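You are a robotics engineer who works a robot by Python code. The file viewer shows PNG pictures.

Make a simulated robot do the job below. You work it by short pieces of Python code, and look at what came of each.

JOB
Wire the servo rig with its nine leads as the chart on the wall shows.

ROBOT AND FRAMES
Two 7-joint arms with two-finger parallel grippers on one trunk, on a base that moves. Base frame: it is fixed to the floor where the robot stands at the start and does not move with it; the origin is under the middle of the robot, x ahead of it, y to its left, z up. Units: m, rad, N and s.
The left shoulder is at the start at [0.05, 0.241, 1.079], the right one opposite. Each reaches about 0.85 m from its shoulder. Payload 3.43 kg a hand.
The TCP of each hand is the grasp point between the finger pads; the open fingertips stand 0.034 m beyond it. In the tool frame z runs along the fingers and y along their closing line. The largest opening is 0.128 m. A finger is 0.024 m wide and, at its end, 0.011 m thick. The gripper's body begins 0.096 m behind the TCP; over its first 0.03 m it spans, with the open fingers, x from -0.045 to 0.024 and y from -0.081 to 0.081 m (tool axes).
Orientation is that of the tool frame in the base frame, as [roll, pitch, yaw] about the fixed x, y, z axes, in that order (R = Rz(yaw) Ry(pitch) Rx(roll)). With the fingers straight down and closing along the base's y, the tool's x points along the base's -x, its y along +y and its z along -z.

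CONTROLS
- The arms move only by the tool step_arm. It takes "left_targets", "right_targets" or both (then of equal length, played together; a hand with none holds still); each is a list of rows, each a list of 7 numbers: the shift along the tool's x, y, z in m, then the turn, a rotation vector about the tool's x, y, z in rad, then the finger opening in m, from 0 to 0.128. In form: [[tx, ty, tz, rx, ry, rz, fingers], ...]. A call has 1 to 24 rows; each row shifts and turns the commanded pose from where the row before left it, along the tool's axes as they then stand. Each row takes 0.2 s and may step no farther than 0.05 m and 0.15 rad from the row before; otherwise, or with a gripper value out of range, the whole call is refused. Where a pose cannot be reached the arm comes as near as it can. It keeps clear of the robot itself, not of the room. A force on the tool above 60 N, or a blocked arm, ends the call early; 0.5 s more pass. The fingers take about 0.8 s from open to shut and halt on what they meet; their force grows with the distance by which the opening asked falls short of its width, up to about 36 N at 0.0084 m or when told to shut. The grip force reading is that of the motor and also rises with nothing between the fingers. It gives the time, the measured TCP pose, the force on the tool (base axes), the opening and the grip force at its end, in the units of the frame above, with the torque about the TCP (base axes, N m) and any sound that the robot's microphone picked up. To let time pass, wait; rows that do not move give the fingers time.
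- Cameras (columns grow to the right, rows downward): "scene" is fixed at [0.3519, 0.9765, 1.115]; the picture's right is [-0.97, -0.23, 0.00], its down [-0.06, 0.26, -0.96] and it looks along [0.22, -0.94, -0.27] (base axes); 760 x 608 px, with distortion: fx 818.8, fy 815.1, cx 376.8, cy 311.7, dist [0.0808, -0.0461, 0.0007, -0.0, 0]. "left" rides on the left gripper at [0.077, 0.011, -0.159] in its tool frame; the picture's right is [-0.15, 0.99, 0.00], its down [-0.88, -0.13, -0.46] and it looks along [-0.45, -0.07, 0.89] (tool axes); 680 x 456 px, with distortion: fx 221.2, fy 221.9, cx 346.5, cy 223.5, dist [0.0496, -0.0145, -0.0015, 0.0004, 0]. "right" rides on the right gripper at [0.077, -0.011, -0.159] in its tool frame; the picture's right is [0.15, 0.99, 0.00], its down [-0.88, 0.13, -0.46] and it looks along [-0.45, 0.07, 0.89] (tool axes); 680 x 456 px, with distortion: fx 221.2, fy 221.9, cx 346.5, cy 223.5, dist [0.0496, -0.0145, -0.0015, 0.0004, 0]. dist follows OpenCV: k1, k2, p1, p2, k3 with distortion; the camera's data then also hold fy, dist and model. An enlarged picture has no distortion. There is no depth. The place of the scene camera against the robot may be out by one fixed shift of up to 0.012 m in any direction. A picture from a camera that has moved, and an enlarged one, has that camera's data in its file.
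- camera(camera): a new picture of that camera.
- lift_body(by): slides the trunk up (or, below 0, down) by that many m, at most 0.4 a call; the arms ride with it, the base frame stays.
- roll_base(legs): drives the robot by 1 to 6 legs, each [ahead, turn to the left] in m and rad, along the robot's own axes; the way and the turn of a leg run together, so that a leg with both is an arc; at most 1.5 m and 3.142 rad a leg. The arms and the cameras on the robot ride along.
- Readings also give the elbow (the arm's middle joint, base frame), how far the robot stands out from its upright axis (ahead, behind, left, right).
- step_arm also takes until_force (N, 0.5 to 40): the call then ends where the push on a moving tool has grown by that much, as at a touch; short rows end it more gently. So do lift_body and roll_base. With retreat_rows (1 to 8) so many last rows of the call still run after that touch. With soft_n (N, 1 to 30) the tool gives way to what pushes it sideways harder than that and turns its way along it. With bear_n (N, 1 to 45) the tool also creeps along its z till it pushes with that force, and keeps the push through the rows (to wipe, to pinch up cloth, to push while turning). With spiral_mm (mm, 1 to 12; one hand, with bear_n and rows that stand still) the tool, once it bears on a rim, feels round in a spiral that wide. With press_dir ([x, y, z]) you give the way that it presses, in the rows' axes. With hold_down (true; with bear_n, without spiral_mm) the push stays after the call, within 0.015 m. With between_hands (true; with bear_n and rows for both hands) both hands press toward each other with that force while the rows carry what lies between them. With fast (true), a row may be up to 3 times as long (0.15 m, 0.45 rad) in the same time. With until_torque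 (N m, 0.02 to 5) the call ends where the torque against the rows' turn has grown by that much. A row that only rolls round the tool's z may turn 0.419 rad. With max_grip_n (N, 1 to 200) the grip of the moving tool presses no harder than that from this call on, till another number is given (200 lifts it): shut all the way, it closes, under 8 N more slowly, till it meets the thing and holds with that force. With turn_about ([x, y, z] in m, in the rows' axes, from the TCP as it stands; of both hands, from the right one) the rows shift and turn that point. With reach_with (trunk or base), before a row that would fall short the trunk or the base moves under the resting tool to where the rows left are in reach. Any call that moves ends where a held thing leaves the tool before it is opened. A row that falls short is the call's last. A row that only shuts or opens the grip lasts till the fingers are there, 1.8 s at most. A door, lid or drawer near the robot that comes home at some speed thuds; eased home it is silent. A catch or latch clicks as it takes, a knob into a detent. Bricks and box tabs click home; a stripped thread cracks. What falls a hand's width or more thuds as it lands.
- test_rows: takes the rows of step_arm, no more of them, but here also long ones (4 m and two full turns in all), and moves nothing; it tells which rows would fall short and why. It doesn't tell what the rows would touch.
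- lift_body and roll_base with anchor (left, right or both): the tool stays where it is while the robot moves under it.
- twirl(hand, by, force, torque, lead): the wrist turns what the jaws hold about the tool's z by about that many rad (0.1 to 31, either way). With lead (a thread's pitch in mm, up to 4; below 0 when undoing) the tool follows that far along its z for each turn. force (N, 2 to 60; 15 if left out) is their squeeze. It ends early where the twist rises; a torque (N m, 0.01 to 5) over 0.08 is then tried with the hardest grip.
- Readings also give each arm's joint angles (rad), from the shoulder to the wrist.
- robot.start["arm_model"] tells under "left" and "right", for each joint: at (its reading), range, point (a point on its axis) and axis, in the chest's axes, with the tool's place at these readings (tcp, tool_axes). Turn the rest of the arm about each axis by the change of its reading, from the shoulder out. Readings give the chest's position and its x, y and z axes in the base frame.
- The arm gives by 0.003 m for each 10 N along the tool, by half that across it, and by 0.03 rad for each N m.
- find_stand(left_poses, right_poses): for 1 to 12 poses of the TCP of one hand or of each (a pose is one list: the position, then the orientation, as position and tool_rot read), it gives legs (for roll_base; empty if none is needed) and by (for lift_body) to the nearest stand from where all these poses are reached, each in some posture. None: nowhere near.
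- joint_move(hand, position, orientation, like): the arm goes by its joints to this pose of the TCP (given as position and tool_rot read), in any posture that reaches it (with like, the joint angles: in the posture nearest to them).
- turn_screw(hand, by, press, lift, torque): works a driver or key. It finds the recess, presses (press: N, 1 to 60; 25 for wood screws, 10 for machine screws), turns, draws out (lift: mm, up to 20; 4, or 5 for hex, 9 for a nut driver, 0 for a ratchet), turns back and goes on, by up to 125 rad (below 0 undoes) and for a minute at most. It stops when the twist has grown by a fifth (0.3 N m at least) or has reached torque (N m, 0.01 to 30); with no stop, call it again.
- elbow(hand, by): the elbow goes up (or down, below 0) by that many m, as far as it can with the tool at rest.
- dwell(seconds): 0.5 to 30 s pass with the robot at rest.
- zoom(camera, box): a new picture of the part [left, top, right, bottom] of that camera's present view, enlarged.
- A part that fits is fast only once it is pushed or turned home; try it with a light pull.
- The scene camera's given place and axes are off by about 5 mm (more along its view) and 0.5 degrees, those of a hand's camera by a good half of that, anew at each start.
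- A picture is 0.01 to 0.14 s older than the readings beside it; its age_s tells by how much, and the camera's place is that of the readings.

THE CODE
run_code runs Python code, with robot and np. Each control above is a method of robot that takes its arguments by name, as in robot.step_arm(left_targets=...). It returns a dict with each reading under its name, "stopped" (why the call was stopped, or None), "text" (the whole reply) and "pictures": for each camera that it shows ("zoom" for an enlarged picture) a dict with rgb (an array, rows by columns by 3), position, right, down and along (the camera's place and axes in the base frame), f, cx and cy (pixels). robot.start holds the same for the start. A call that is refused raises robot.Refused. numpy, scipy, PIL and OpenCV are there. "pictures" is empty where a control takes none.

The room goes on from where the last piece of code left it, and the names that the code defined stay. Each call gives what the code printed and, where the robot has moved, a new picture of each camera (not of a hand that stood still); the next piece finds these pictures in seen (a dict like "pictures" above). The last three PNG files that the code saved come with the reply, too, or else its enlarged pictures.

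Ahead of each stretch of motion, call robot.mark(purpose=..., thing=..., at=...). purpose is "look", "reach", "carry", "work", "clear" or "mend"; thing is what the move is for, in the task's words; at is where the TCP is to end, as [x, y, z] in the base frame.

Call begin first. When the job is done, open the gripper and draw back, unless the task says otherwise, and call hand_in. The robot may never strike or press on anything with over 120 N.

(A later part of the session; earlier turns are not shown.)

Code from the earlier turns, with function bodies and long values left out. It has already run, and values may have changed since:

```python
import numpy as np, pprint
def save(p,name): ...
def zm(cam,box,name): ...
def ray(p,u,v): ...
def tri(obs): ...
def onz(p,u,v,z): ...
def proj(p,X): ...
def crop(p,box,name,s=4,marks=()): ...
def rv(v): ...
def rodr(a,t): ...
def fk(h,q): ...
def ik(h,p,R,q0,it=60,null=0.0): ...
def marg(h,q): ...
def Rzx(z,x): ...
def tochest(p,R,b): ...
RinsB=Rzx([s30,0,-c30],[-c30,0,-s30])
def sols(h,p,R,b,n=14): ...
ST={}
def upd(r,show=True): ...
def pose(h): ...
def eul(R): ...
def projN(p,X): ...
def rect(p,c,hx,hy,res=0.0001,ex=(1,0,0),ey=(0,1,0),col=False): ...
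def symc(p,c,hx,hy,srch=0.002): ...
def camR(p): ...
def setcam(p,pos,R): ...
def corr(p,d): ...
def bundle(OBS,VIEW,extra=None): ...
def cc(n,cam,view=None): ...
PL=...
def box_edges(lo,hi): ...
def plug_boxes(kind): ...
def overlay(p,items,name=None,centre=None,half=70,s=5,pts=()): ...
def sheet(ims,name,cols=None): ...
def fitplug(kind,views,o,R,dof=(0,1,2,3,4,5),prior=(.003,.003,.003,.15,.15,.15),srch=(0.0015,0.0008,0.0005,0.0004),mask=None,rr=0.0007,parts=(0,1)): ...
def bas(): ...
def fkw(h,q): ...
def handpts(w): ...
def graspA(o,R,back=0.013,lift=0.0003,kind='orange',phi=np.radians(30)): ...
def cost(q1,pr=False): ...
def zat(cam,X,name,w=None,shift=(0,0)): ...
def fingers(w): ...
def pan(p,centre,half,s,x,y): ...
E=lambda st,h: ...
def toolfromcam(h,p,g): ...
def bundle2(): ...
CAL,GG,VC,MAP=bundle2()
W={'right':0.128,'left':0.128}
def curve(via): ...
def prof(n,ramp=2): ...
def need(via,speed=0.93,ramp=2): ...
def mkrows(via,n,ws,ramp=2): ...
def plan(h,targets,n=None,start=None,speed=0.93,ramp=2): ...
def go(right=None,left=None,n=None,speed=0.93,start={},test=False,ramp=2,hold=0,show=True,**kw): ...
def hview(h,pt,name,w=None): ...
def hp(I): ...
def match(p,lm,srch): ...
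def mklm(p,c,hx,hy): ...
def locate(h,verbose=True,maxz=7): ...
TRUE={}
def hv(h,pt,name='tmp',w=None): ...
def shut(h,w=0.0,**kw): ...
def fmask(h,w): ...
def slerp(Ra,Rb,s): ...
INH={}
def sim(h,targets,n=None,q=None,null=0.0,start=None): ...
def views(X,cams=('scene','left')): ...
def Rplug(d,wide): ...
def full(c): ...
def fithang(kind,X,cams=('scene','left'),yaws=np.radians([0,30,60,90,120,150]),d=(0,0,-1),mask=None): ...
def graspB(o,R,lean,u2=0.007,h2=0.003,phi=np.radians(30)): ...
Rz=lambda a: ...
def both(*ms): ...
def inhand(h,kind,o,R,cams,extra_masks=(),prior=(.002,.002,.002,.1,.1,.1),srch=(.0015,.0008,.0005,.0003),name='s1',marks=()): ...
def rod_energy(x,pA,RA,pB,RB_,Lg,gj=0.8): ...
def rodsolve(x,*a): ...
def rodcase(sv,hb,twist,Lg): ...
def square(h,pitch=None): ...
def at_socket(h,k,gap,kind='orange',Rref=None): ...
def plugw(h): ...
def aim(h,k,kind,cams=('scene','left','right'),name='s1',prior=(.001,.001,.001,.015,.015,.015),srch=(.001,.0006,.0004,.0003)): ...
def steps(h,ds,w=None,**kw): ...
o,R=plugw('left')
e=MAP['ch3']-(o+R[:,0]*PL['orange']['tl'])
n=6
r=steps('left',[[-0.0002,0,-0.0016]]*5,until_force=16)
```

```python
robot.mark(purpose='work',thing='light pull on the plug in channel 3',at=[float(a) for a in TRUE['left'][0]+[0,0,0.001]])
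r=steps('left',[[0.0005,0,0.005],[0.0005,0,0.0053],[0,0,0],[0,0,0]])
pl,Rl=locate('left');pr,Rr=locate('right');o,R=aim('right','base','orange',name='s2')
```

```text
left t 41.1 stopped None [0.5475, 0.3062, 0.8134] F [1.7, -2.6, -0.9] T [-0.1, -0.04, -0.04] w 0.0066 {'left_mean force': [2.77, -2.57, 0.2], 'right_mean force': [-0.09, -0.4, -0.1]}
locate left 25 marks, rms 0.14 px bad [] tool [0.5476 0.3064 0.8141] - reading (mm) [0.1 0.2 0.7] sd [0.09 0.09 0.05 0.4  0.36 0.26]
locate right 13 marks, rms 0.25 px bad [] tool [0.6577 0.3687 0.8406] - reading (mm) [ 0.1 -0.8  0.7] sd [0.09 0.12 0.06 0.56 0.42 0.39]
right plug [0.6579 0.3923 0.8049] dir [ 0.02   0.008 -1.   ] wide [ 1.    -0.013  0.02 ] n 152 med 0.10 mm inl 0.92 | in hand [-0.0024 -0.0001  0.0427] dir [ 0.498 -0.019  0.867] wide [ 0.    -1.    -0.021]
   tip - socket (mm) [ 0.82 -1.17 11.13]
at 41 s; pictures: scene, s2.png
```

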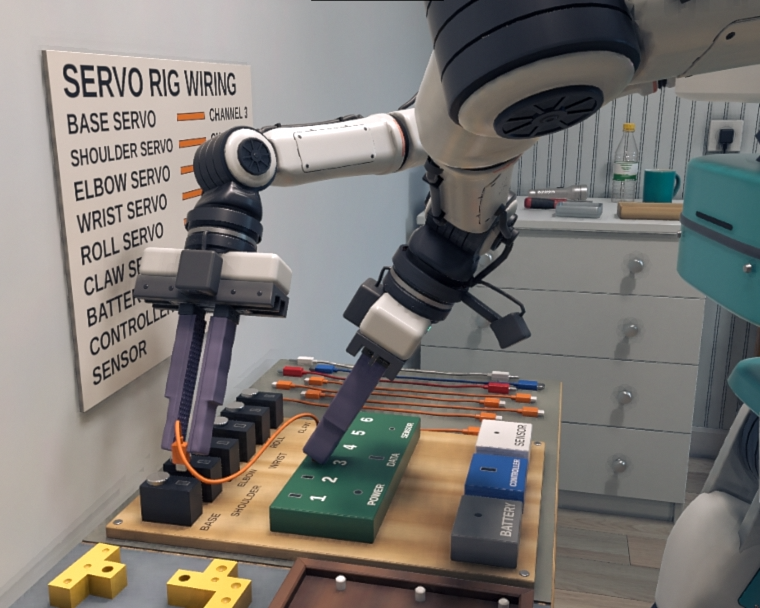

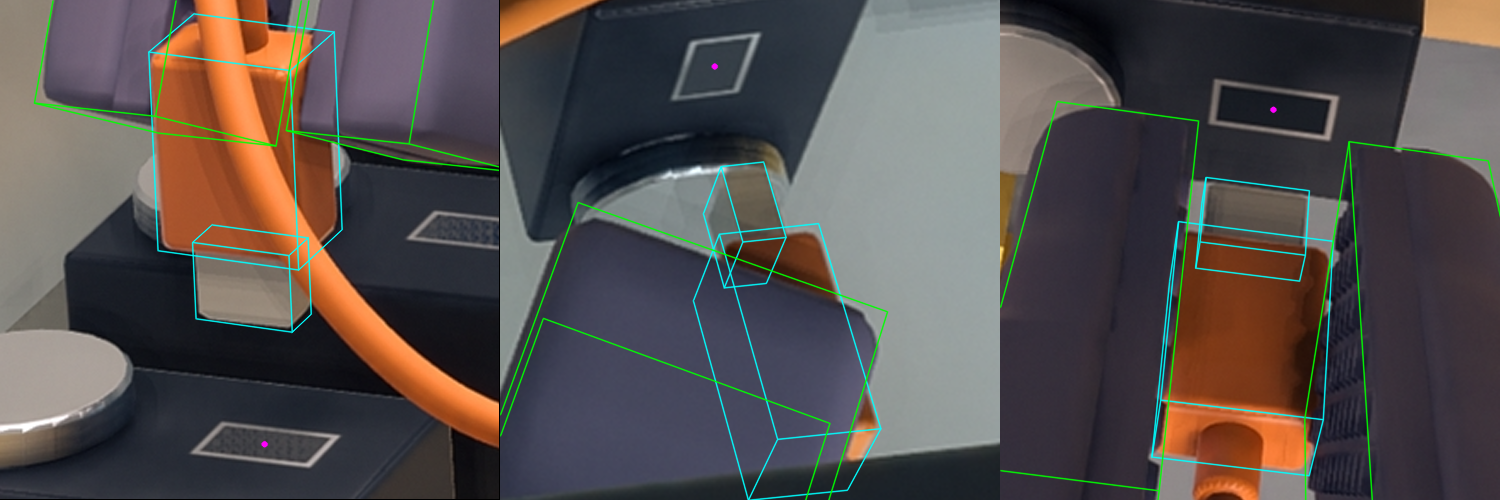

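```python
r=steps('left',[[-0.0003,-0.0003,0.0025],[0,0,0],[0,0,0]])
pl,Rl=locate('left')
if pl[2]<0.8152:
    robot.mark(purpose='clear',thing='plug in channel 3',at=[float(a) for a in pl])
    r=steps('left',[[0,0,0]],w=0.019)
pl,Rl=locate('left');pr,Rr=locate('right');o,R=aim('right','base','orange',name='s2')
```

```text
left t 41.8 stopped None [0.5483, 0.3068, 0.8159] F [0.3, -0.6, -0.5] T [-0.05, 0.11, 0.0] w 0.0066 {'left_mean force': [1.02, -1.38, -1.39], 'right_mean force': [0.5, 0.27, 0.14]}
locate left 22 marks, rms 0.13 px bad [] tool [0.5474 0.3063 0.8159] - reading (mm) [-0.9 -0.5 -0. ] sd [0.1  0.1  0.05 0.47 0.42 0.29]
locate left 22 marks, rms 0.13 px bad [] tool [0.5474 0.3063 0.8159] - reading (mm) [-0.9 -0.5 -0. ] sd [0.1  0.1  0.05 0.47 0.42 0.29]
locate right 13 marks, rms 0.25 px bad [] tool [0.6578 0.3688 0.8404] - reading (mm) [ 0.1 -0.8  0.7] sd [0.09 0.12 0.06 0.56 0.41 0.39]
right plug [0.658  0.3924 0.8047] dir [ 0.016  0.007 -1.   ] wide [ 1.    -0.014  0.016] n 155 med 0.09 mm inl 0.90 | in hand [-0.0024 -0.      0.0427] dir [ 0.498 -0.014  0.867] wide [ 0.003 -1.    -0.018]
   tip - socket (mm) [ 0.83 -1.05 10.95]
at 42 s; pictures: scene, s2.png
```

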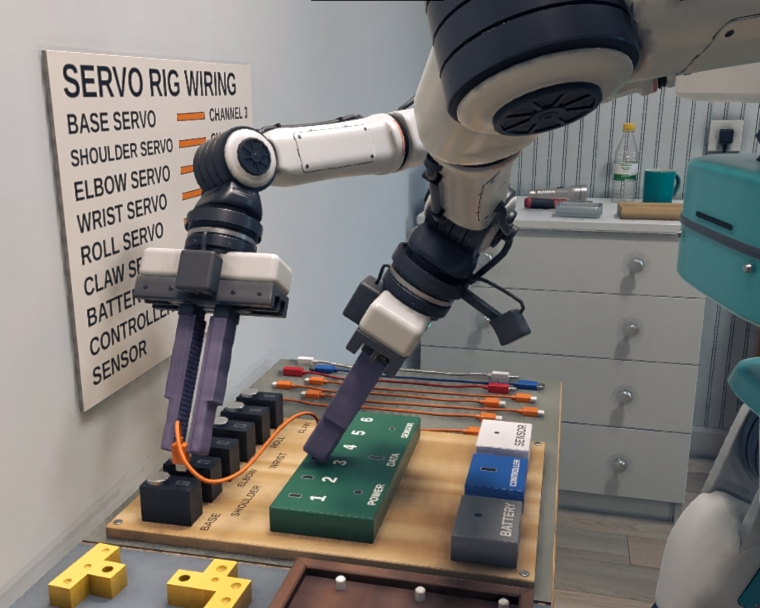

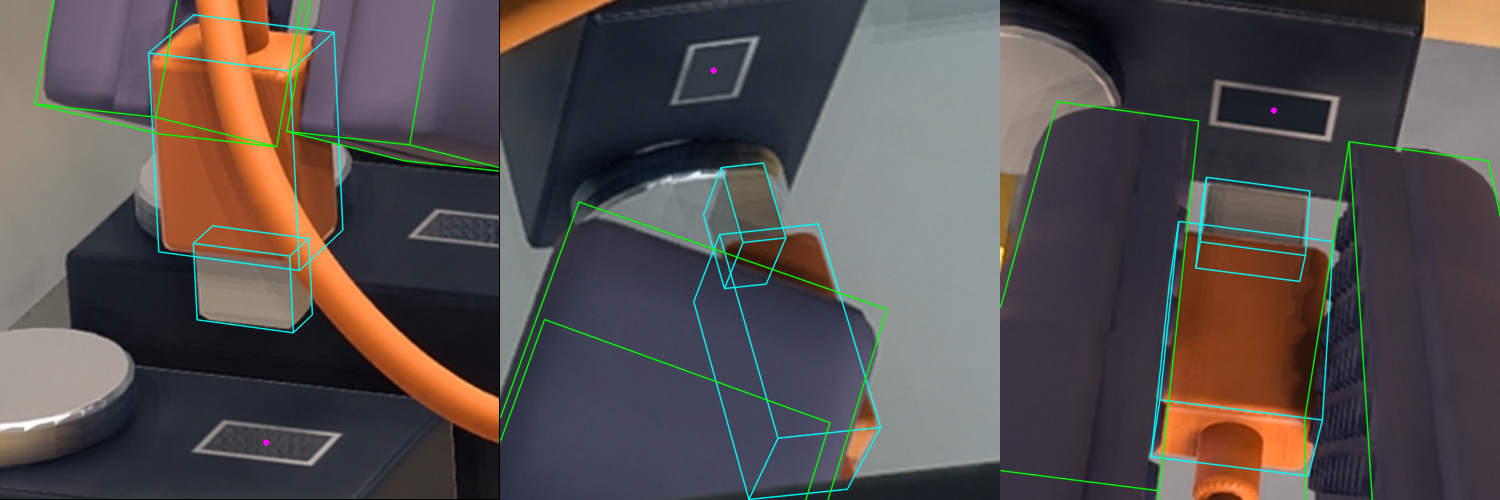

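```python
aim('left','ch3','orange');
sv=zat('scene',MAP['ch3']+[0,0,0.005],'k1');crop(sv,[280,220,480,380],'s2',5)
```

```text
left plug [0.5623 0.306  0.7784] dir [-0.021  0.027 -0.999] wide [ 1.    -0.009 -0.021] n 35 med 0.03 mm inl 1.00 | in hand [ 0.0061 -0.0002  0.0398] dir [0.522 0.027 0.852] wide [-0.852 -0.005  0.523]
   tip - socket (mm) [-0.59  0.23 -5.33]
at 42 s; pictures: s1.png, s2.png
```

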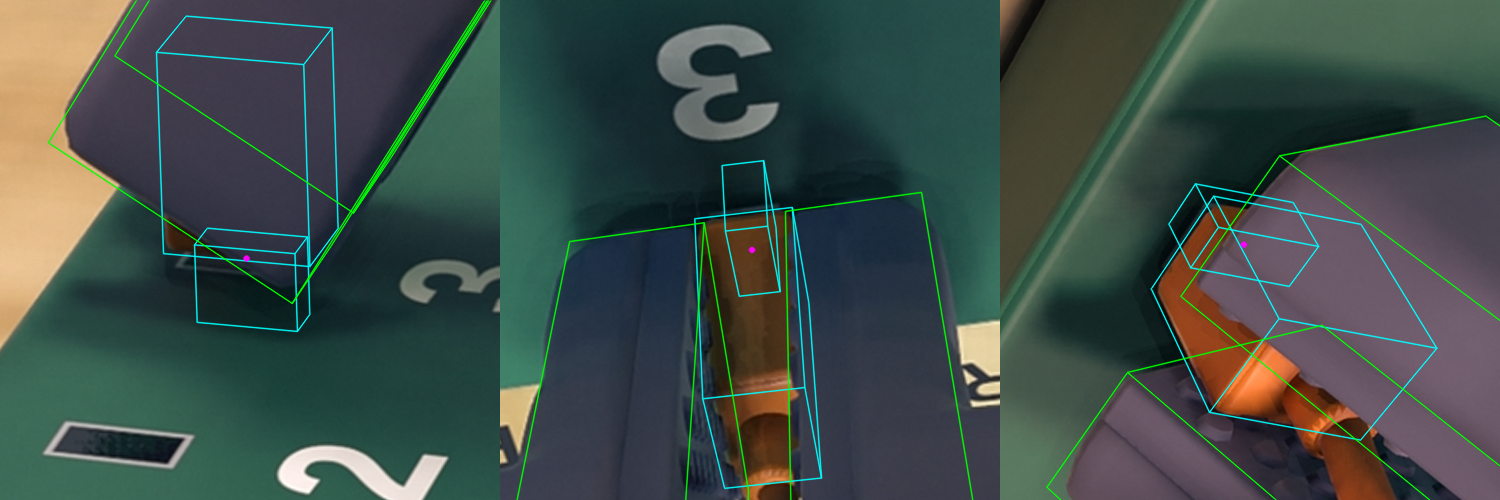

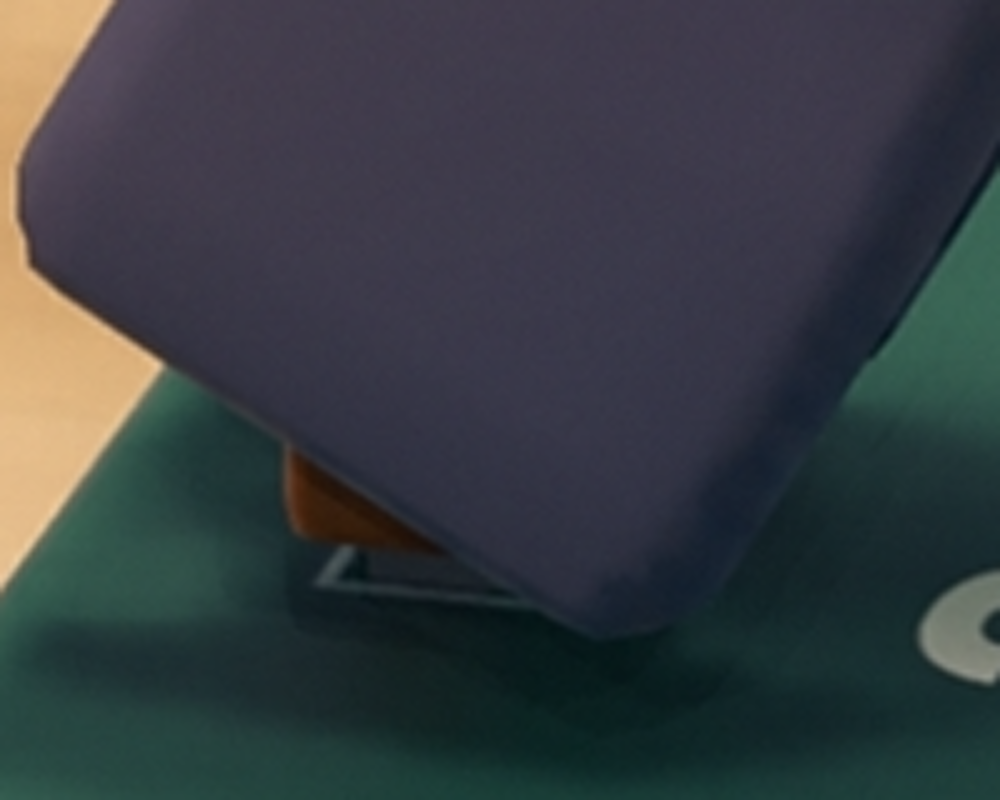

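```python
robot.mark(purpose='work',thing='plug into channel 3',at=[0.5474,0.3063,0.8138])
r=steps('left',[[0,0,-0.0015]]*2+[[0,0,0]]*2);pl,Rl=locate('left');aim('left','ch3','orange',name='s2')
r=steps('left',[[-0.0001,0,-0.002]]*4+[[0,0,0]]*2,until_force=18);pl,Rl=locate('left');aim('left','ch3','orange');
sv=zat('scene',MAP['ch3']+[0,0,0.005],'k1');crop(sv,[280,220,480,380],'s3',5)
```

```text
left t 42.7 stopped None [0.5481, 0.3067, 0.8163] F [-2.2, -0.1, 2.1] T [-0.04, 0.05, 0.0] w 0.0066 {'left_mean force': [-2.07, 0.3, 0.69], 'right_mean force': [-0.08, 0.19, -0.33]}
locate left 25 marks, rms 0.14 px bad [] tool [0.5472 0.3062 0.8164] - reading (mm) [-0.9 -0.5  0.1] sd [0.09 0.09 0.05 0.4  0.37 0.27]
left plug [0.5622 0.3061 0.779 ] dir [-0.016  0.043 -0.999] wide [ 1.    -0.006 -0.016] n 36 med 0.04 mm inl 0.92 | in hand [ 0.0062 -0.0001  0.0398] dir [0.523 0.041 0.851] wide [-0.852 -0.002  0.524]
   tip - socket (mm) [-0.64  0.41 -4.74]
left t 44.1 stopped None [0.5472, 0.3061, 0.8126] F [-2.2, 2.1, 13.2] T [0.14, -0.07, 0.06] w 0.0066 {'left_mean force': [-2.23, 2.2, 13.36], 'right_mean force': [0.11, 0.52, 0.09]}
locate left 25 marks, rms 0.13 px bad [] tool [0.5472 0.3061 0.8139] - reading (mm) [-0.  -0.   1.3] sd [0.09 0.09 0.05 0.39 0.36 0.26]
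left plug [0.5623 0.3059 0.7772] dir [-0.01   0.037 -0.999] wide [ 1.     0.002 -0.01 ] n 29 med 0.08 mm inl 1.00 | in hand [ 0.0062 -0.0003  0.0392] dir [0.528 0.032 0.849] wide [-0.849  0.005  0.528]
   tip - socket (mm) [-0.46  0.19 -6.59]
at 44 s; pictures: scene, s2.png, s1.png, s3.png
```

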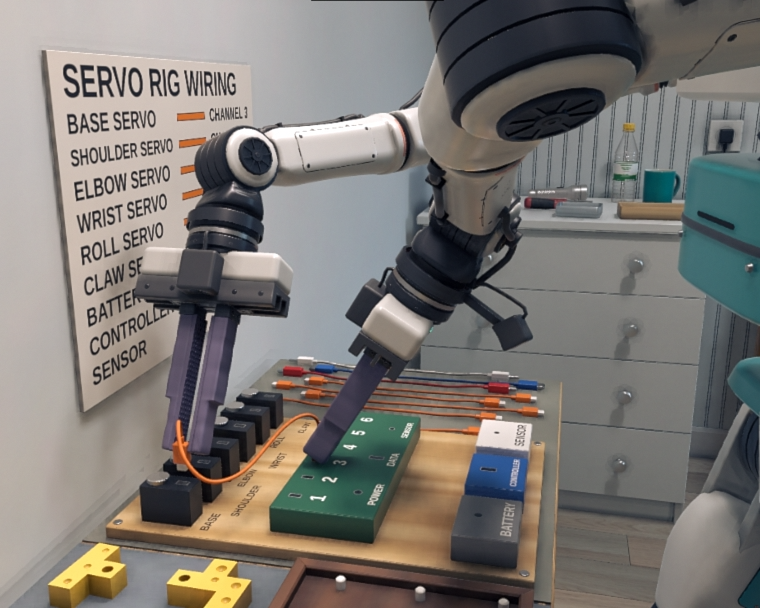

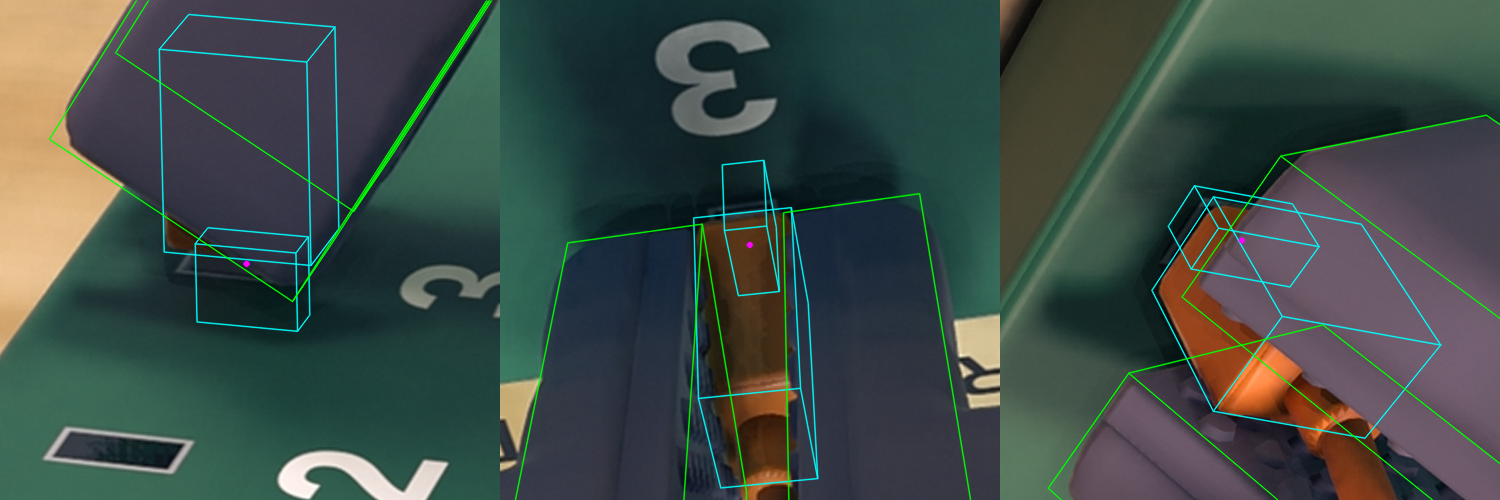

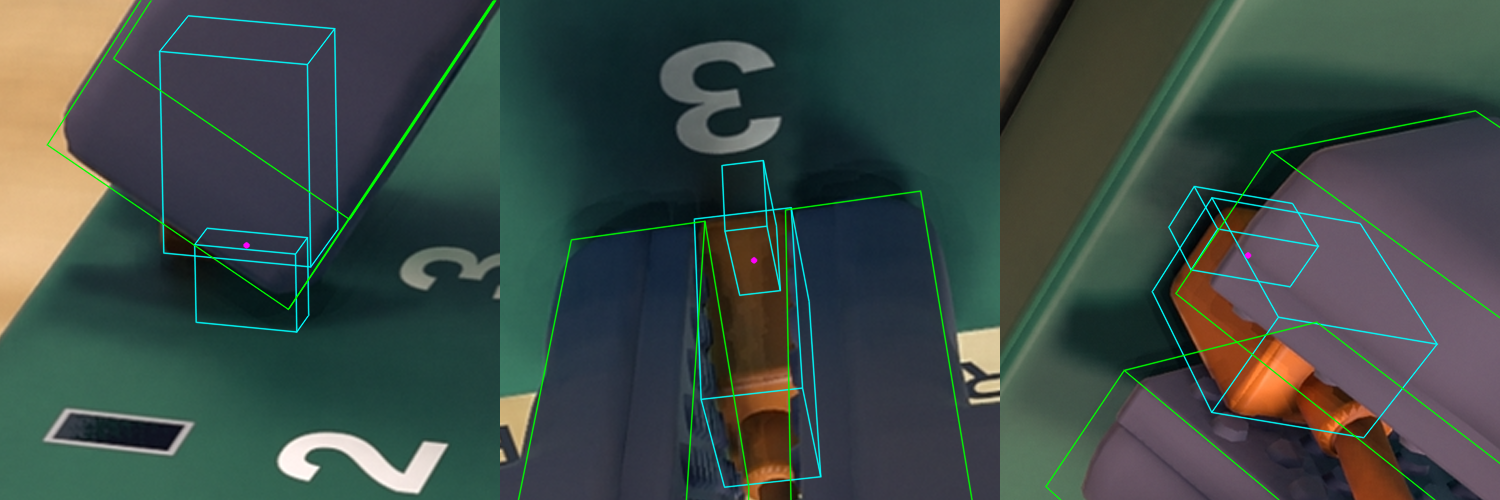

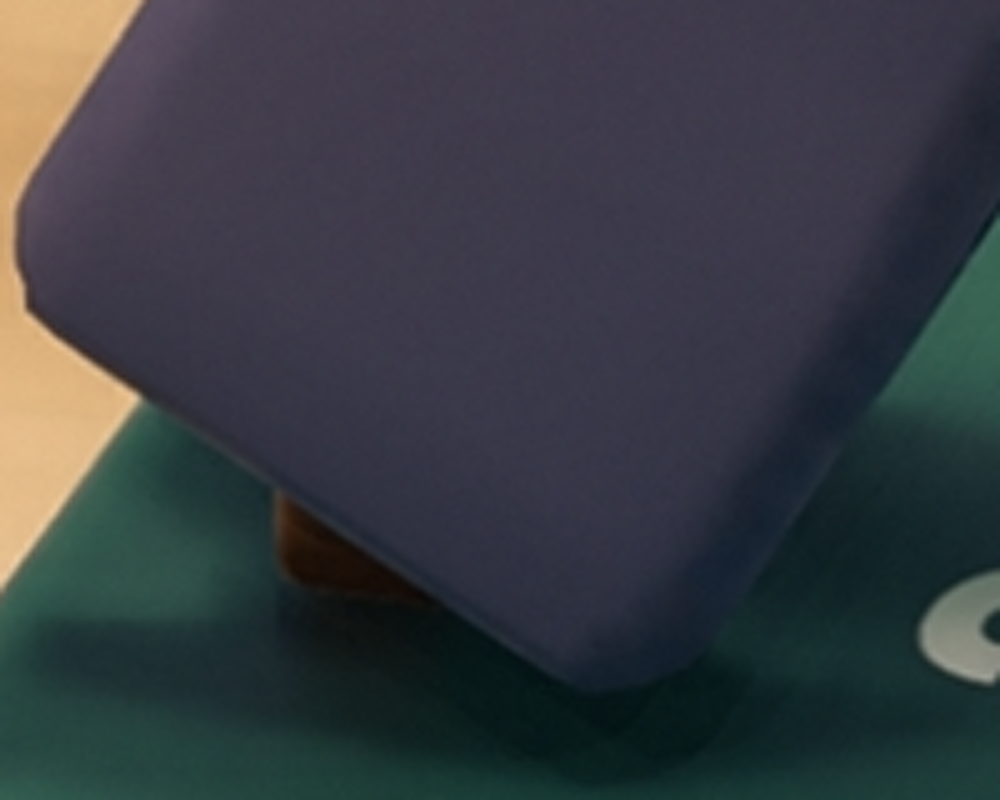

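```python
r=steps('left',[[0,-0.0003,-0.002]]*2+[[0,0,0]]*2);print(r['text'][:200]);pl,Rl=locate('left');pr,Rr=locate('right');aim('left','ch3','orange');
```

```text
left t 45.0 stopped None [0.5471, 0.3059, 0.8124] F [-4.7, 5.7, 19.7] T [0.19, -0.05, 0.04] w 0.0066 {'left_mean force': [-4.68, 4.67, 19.43], 'right_mean force': [0.13, -0.03, 0.16]}
t: 45.0
left_position: [0.5471, 0.3059, 0.8124]
left_tool_rot: [3.131, 0.546, 3.134]
left_force: [-4.7, 5.7, 19.7]
left_mean force: [-4.68, 4.67, 19.43]
left_wrist_torque: [0.19, -0.05, 0.04]
left_gri
locate left 23 marks, rms 0.14 px bad [] tool [0.5471 0.3058 0.8137] - reading (mm) [ 0.  -0.1  1.3] sd [0.09 0.09 0.05 0.44 0.38 0.27]
locate right 13 marks, rms 0.28 px bad [] tool [0.6564 0.3688 0.8413] - reading (mm) [-0.2  0.5  0.7] sd [0.11 0.12 0.08 0.59 0.5  0.39]
left plug [0.5627 0.306  0.7766] dir [-0.008  0.043 -0.999] wide [ 1.    -0.006 -0.008] n 32 med 0.02 mm inl 0.97 | in hand [ 0.0061 -0.0002  0.0398] dir [0.528 0.034 0.849] wide [-0.849 -0.005  0.528]
   tip - socket (mm) [-0.09  0.27 -7.12]
at 45 s; pictures: scene, s1.png
```

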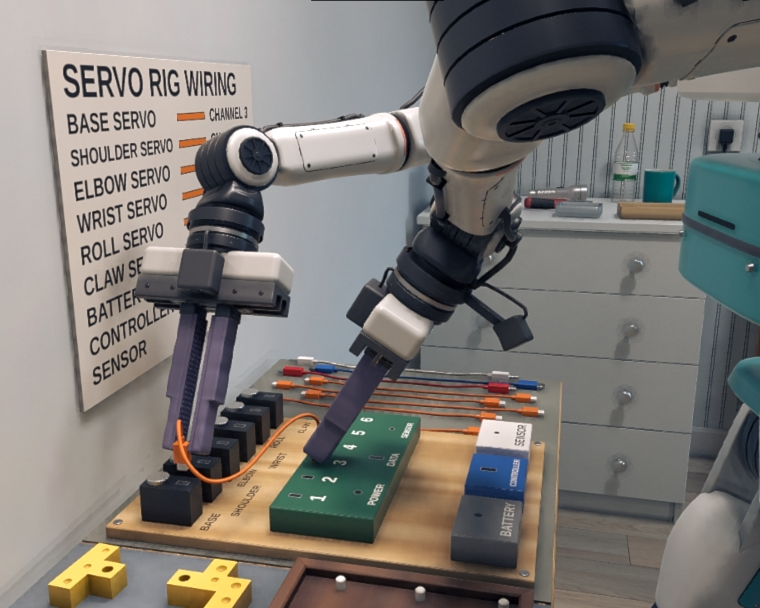

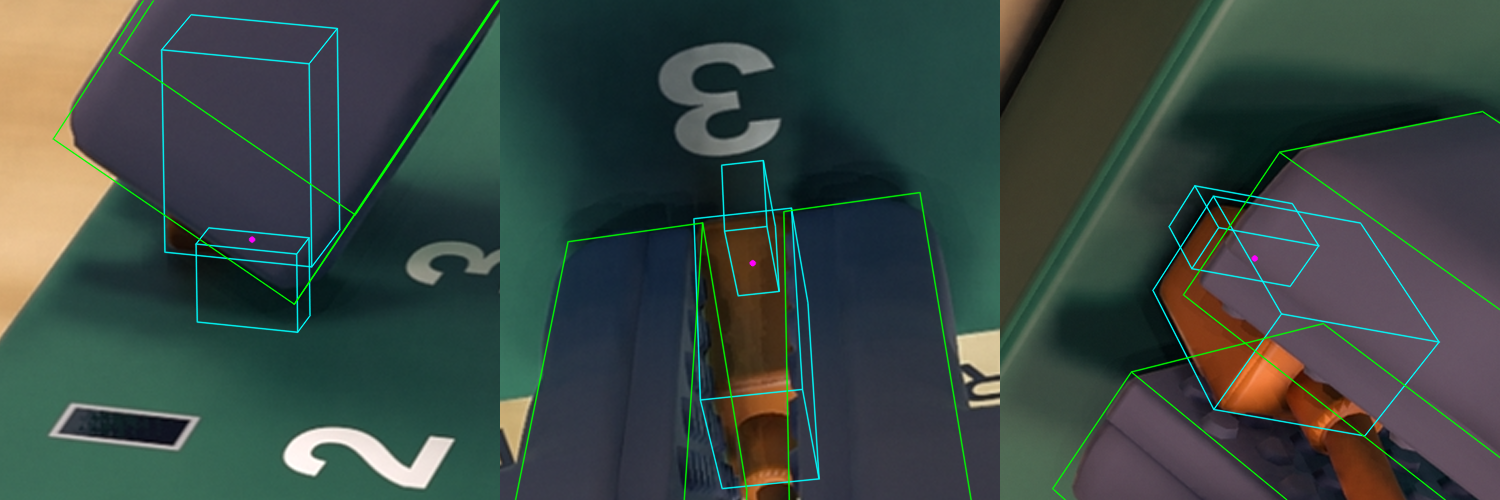

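```python
robot.mark(purpose='work',thing='light pull on the plug in channel 3',at=[0.5473,0.3062,0.815])
r=steps('left',[[0.0006,0.0004,0.0055]]*2+[[0,0,0]]*2);pl,Rl=locate('left')
r=steps('left',[[0,0,0.001]]*7+[[0,0,0]]*2,until_force=6);print(r['text'][:200]);pl,Rl=locate('left');pr,Rr=locate('right');aim('left','ch3','orange');
```

```text
left t 45.9 stopped None [0.5477, 0.3061, 0.8127] F [-0.1, 1.6, 0.0] T [0.08, 0.04, 0.05] w 0.0066 {'left_mean force': [-0.71, 2.24, 0.16], 'right_mean force': [0.12, 0.13, 0.07]}
locate left 22 marks, rms 0.14 px bad [] tool [0.5477 0.306  0.814 ] - reading (mm) [ 0.  -0.1  1.3] sd [0.1  0.1  0.05 0.46 0.41 0.29]
left t 48.1 stopped None [0.5478, 0.305, 0.8216] F [1.0, 0.1, -0.3] T [0.02, -0.02, 0.04] w 0.0066 {'left_mean force': [0.04, 0.28, 0.11], 'right_mean force': [0.32, -0.11, -0.27], 'heard': 'pop'}
t: 48.1
left_position: [0.5478, 0.305, 0.8216]
left_tool_rot: [3.138, 0.534, 3.136]
left_force: [1.0, 0.1, -0.3]
left_mean force: [0.04, 0.28, 0.11]
left_wrist_torque: [0.02, -0.02, 0.04]
left_grip_wi
locate left 23 marks, rms 0.14 px bad [] tool [0.5482 0.3062 0.822 ] - reading (mm) [0.4 1.2 0.4] sd [0.1  0.1  0.05 0.46 0.39 0.28]
locate right 14 marks, rms 0.26 px bad [] tool [0.6574 0.3688 0.8404] - reading (mm) [ 0.5 -0.2  1.9] sd [0.09 0.11 0.06 0.53 0.41 0.38]
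left plug [0.5634 0.3059 0.7846] dir [-0.003  0.026 -1.   ] wide [ 1.    -0.004 -0.003] n 79 med 0.05 mm inl 0.91 | in hand [ 0.006  -0.0003  0.0399] dir [0.513 0.024 0.858] wide [-0.858 -0.     0.513]
   tip - socket (mm) [0.71 0.11 0.85]
at 48 s; pictures: scene, left, s1.png
```

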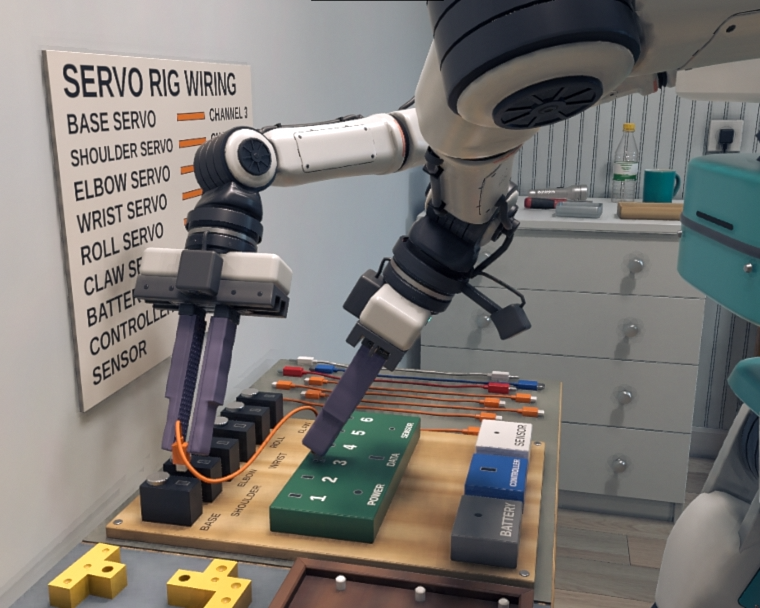

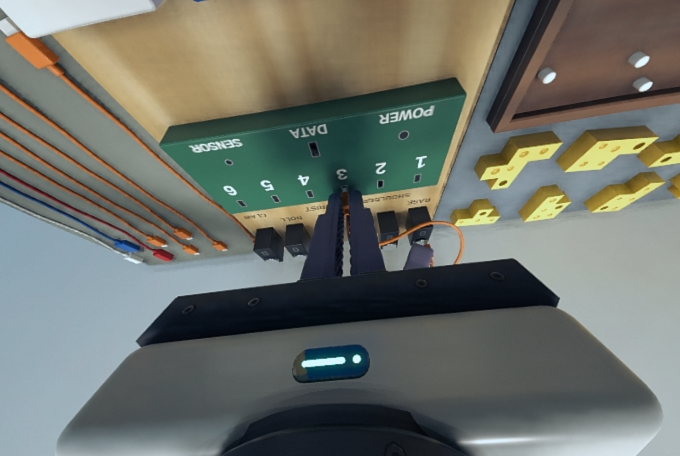

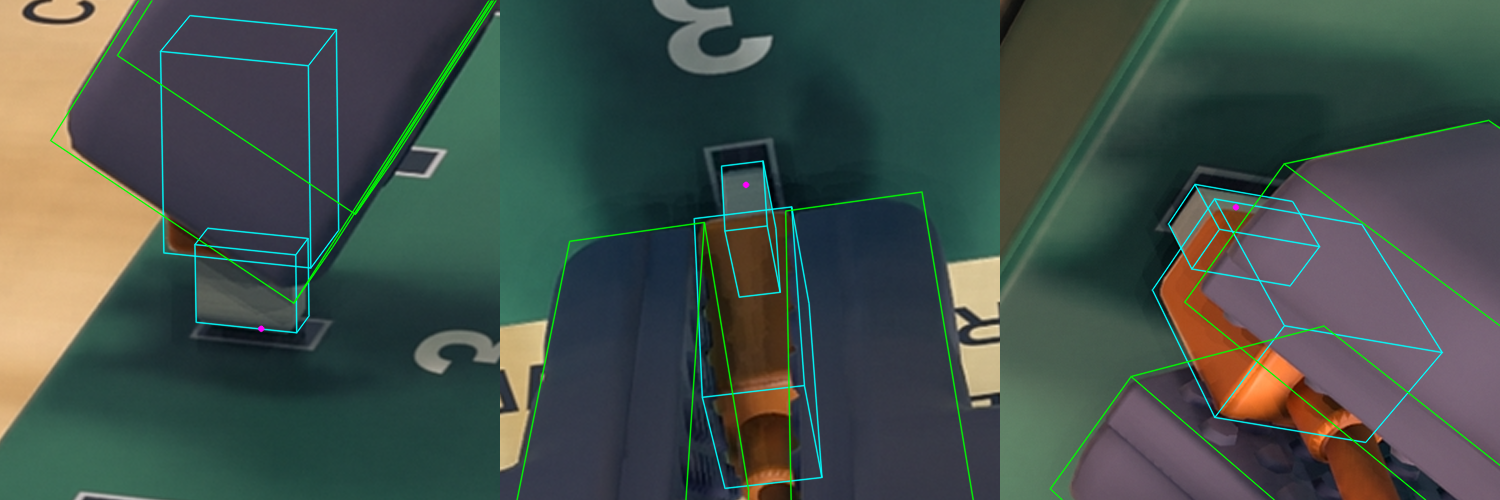

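```python
def press(h,k,kind,over=0.008,bias=(0,0),fmax=22):
    o,R=plugw(h);tl=PL[kind]['tl'];e=MAP[k]-(o+R[:,0]*tl);e[:2]+=bias;gap=-e[2]
    ds=[[e[0],e[1],-max(gap-0.003,0)*0.6]];rest=gap+ds[0][2]+tl+over
    n=int(np.ceil(rest/0.003));ds+=[[0,0,-rest/n]]*n+[[0,0,0]]
    return steps(h,ds,until_force=fmax)
robot.mark(purpose='mend',thing='plug back into channel 3',at=[0.5474,0.3062,0.8138])
r=press('left','ch3','orange')
pl,Rl=locate('left');print('front face over the surface (mm)',(plugw('left')[0]-MAP['ch3'])*1000)
```

```text
left t 49.8 stopped None [0.5475, 0.3066, 0.8133] F [-3.8, 3.3, 17.0] T [0.14, -0.03, 0.08] w 0.0066 {'heard': 'snap'}
locate left 25 marks, rms 0.13 px bad [] tool [0.5472 0.306  0.8139] - reading (mm) [-0.3 -0.6  0.6] sd [0.09 0.09 0.05 0.39 0.36 0.26]
front face over the surface (mm) [ 0.0456 -0.1232 -0.1394]
at 50 s; pictures: scene, left, 424_zoom.png, 425_zoom.png, 426_zoom.png
```

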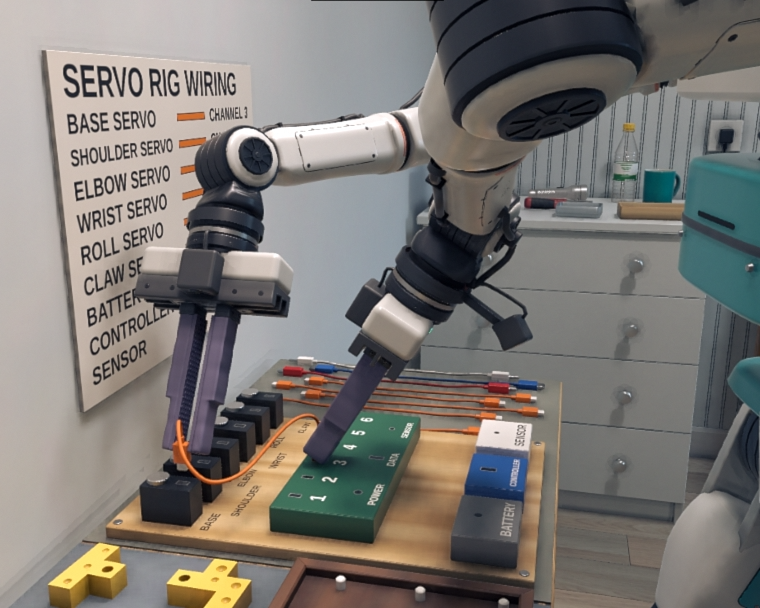

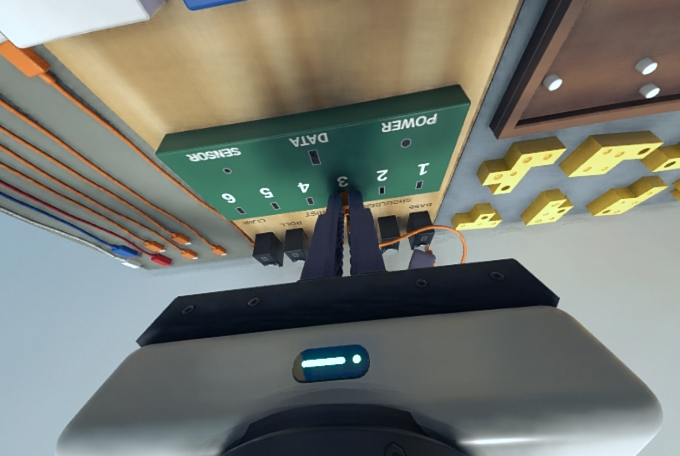

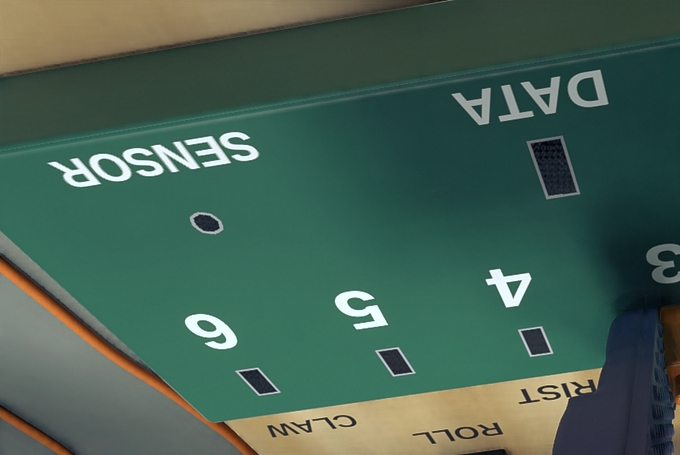

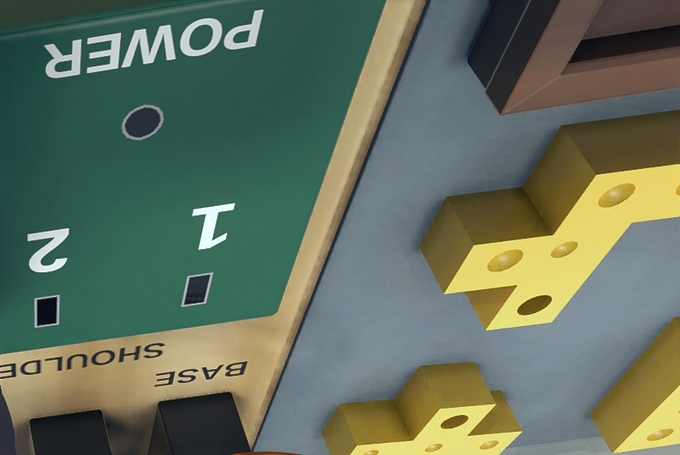

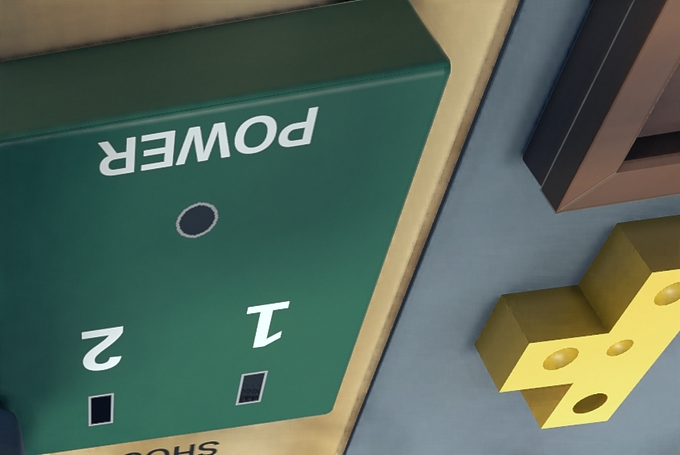

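```python
def release(h,w,up=0.0065):
    return steps(h,[[0,0,up],[0,0,0],[0,0,0],[0,0,0]],w=[W[h],w,w,w])
WAIT=np.array([0.495,0.285,0.905])
robot.mark(purpose='clear',thing='plug in channel 3',at=[float(a) for a in WAIT])
release('left',0.02)
p,R=pose('left');print(ST['left_grip_width'])
go(left=[(p+[-0.02,0,0.03],R,0.022),(WAIT,RinsB,0.024)],n=6,show=False)
pl,Rl=locate('left');pr,Rr=locate('right');o,R=aim('right','base','orange',name='s2')
def seated(k,kind,cams=('scene','left'),wide=(1,0,0),name='s1'):
    vs=views(MAP[k]+[0,0,0.01],cams);ms=[fmask(h,ST[h+'_grip_width']) for h in('left','right')]
    o,R,info=fitplug(kind,vs,MAP[k],Rplug([0,0,-1],wide),mask=both(*ms),parts=(0,),prior=(.002,.0005,.0005,.05,.05,.05))
    print(k,'front face - socket (mm)',((o-MAP[k])*1000).round(2),'dir',R[:,0].round(3),info)
    hf=lambda v:int(0.02*v['f']/((o-v['position'])@v['along']))
    ims=[overlay(v,[([plug_boxes(kind)[0]],MAP[k],R)],centre=MAP[k]+[0,0,0.01],half=hf(v),s=170/hf(v)) for v in vs]
    if name: sheet(ims,name)
    return ims
seated('ch3','orange',('scene','left','right'));
```

```text
left t 51.1 stopped None [0.5481, 0.3065, 0.8127] F [0.2, 0.1, 0.1] T [0.0, -0.02, -0.02] w 0.02 {'left_mean force': [-0.71, 0.41, 0.5], 'right_mean force': [-0.22, 0.09, -0.3]}
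0.02
locate left 29 marks, rms 0.11 px bad [] tool [0.4952 0.2856 0.905 ] - reading (mm) [-2.2 -0.3  1.5] sd [0.15 0.16 0.06 0.48 0.4  0.37]
locate right 19 marks, rms 0.22 px bad [] tool [0.6574 0.3689 0.8402] - reading (mm) [-0.3 -0.3  0.2] sd [0.06 0.09 0.06 0.45 0.26 0.25]
right plug [0.6576 0.3926 0.8045] dir [ 0.017  0.009 -1.   ] wide [ 1.    -0.006  0.017] n 147 med 0.09 mm inl 0.93 | in hand [-0.0024 -0.      0.0428] dir [ 0.497 -0.015  0.868] wide [-0.005 -1.    -0.015]
   tip - socket (mm) [ 0.46 -0.85 10.7 ]
ch3 front face - socket (mm) [0.16 0.1  0.18] dir [ 0.001  0.01  -1.   ] n 248 med 0.08 mm inl 0.92
at 53 s; pictures: scene, left, s2.png, s1.png
```

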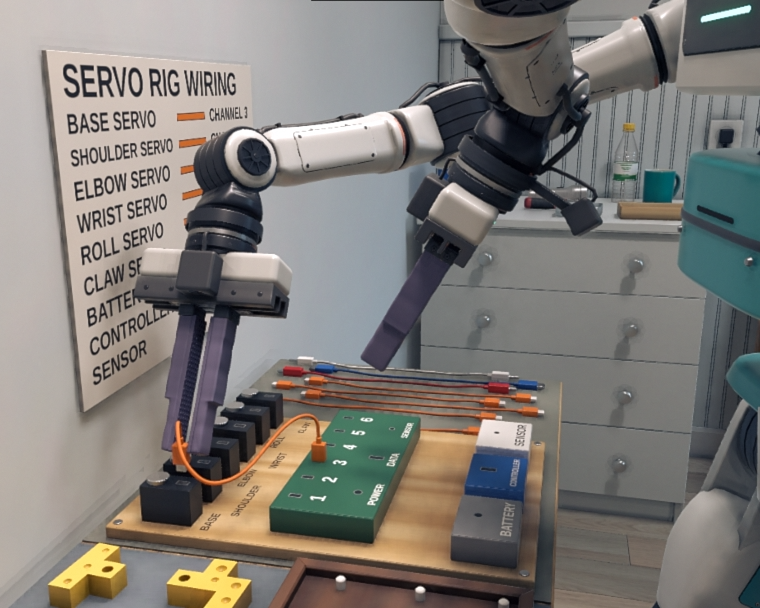

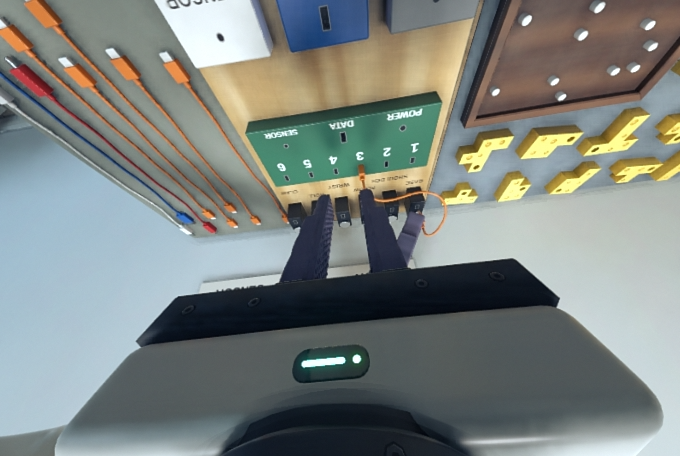

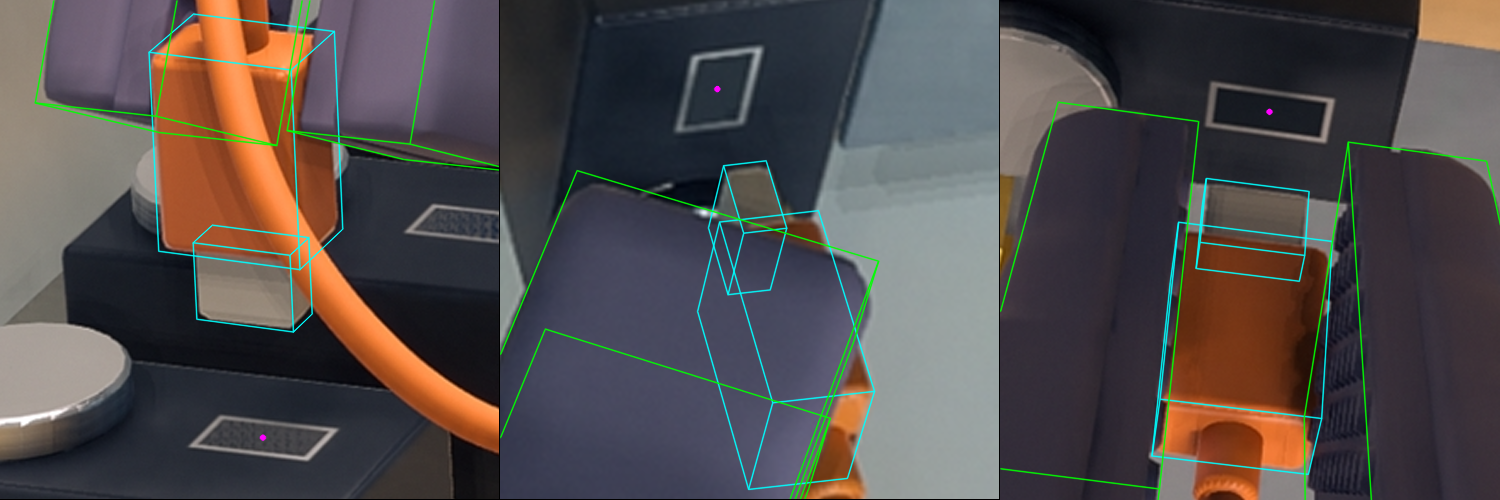

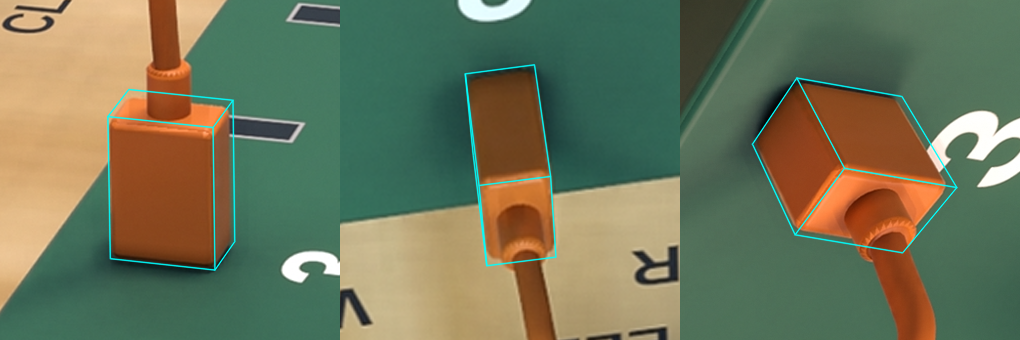

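```python
robot.mark(purpose='work',thing='plug into the base servo',at=[float(a) for a in at_socket('right','base',-0.007)[0]])
r=press('right','base','orange',over=0.007)
pr,Rr=locate('right');print('front face over the surface (mm)',(plugw('right')[0]-MAP['base'])*1000)
aim('right','base','orange');
```

```text
right t 54.9 stopped None [0.6581, 0.3704, 0.8216] F [-3.5, -4.6, 13.1] T [0.07, 0.09, 0.09] w 0.0118 {'heard': 'snap'}
locate right 17 marks, rms 0.26 px bad [] tool [0.6574 0.3696 0.8219] - reading (mm) [-0.7 -0.8  0.3] sd [0.06 0.08 0.06 0.47 0.28 0.25]
front face over the surface (mm) [ 0.273   0.0057 -0.3872]
right plug [0.6571 0.3945 0.7869] dir [-0.052  0.144 -0.988] wide [ 0.995  0.086 -0.04 ] n 89 med 0.06 mm inl 0.92 | in hand [-0.0036  0.0004  0.0428] dir [0.382 0.054 0.923] wide [-0.052 -0.995  0.08 ]
   tip - socket (mm) [-0.53  2.01 -6.77]
at 55 s; pictures: scene, right, left, s1.png
```

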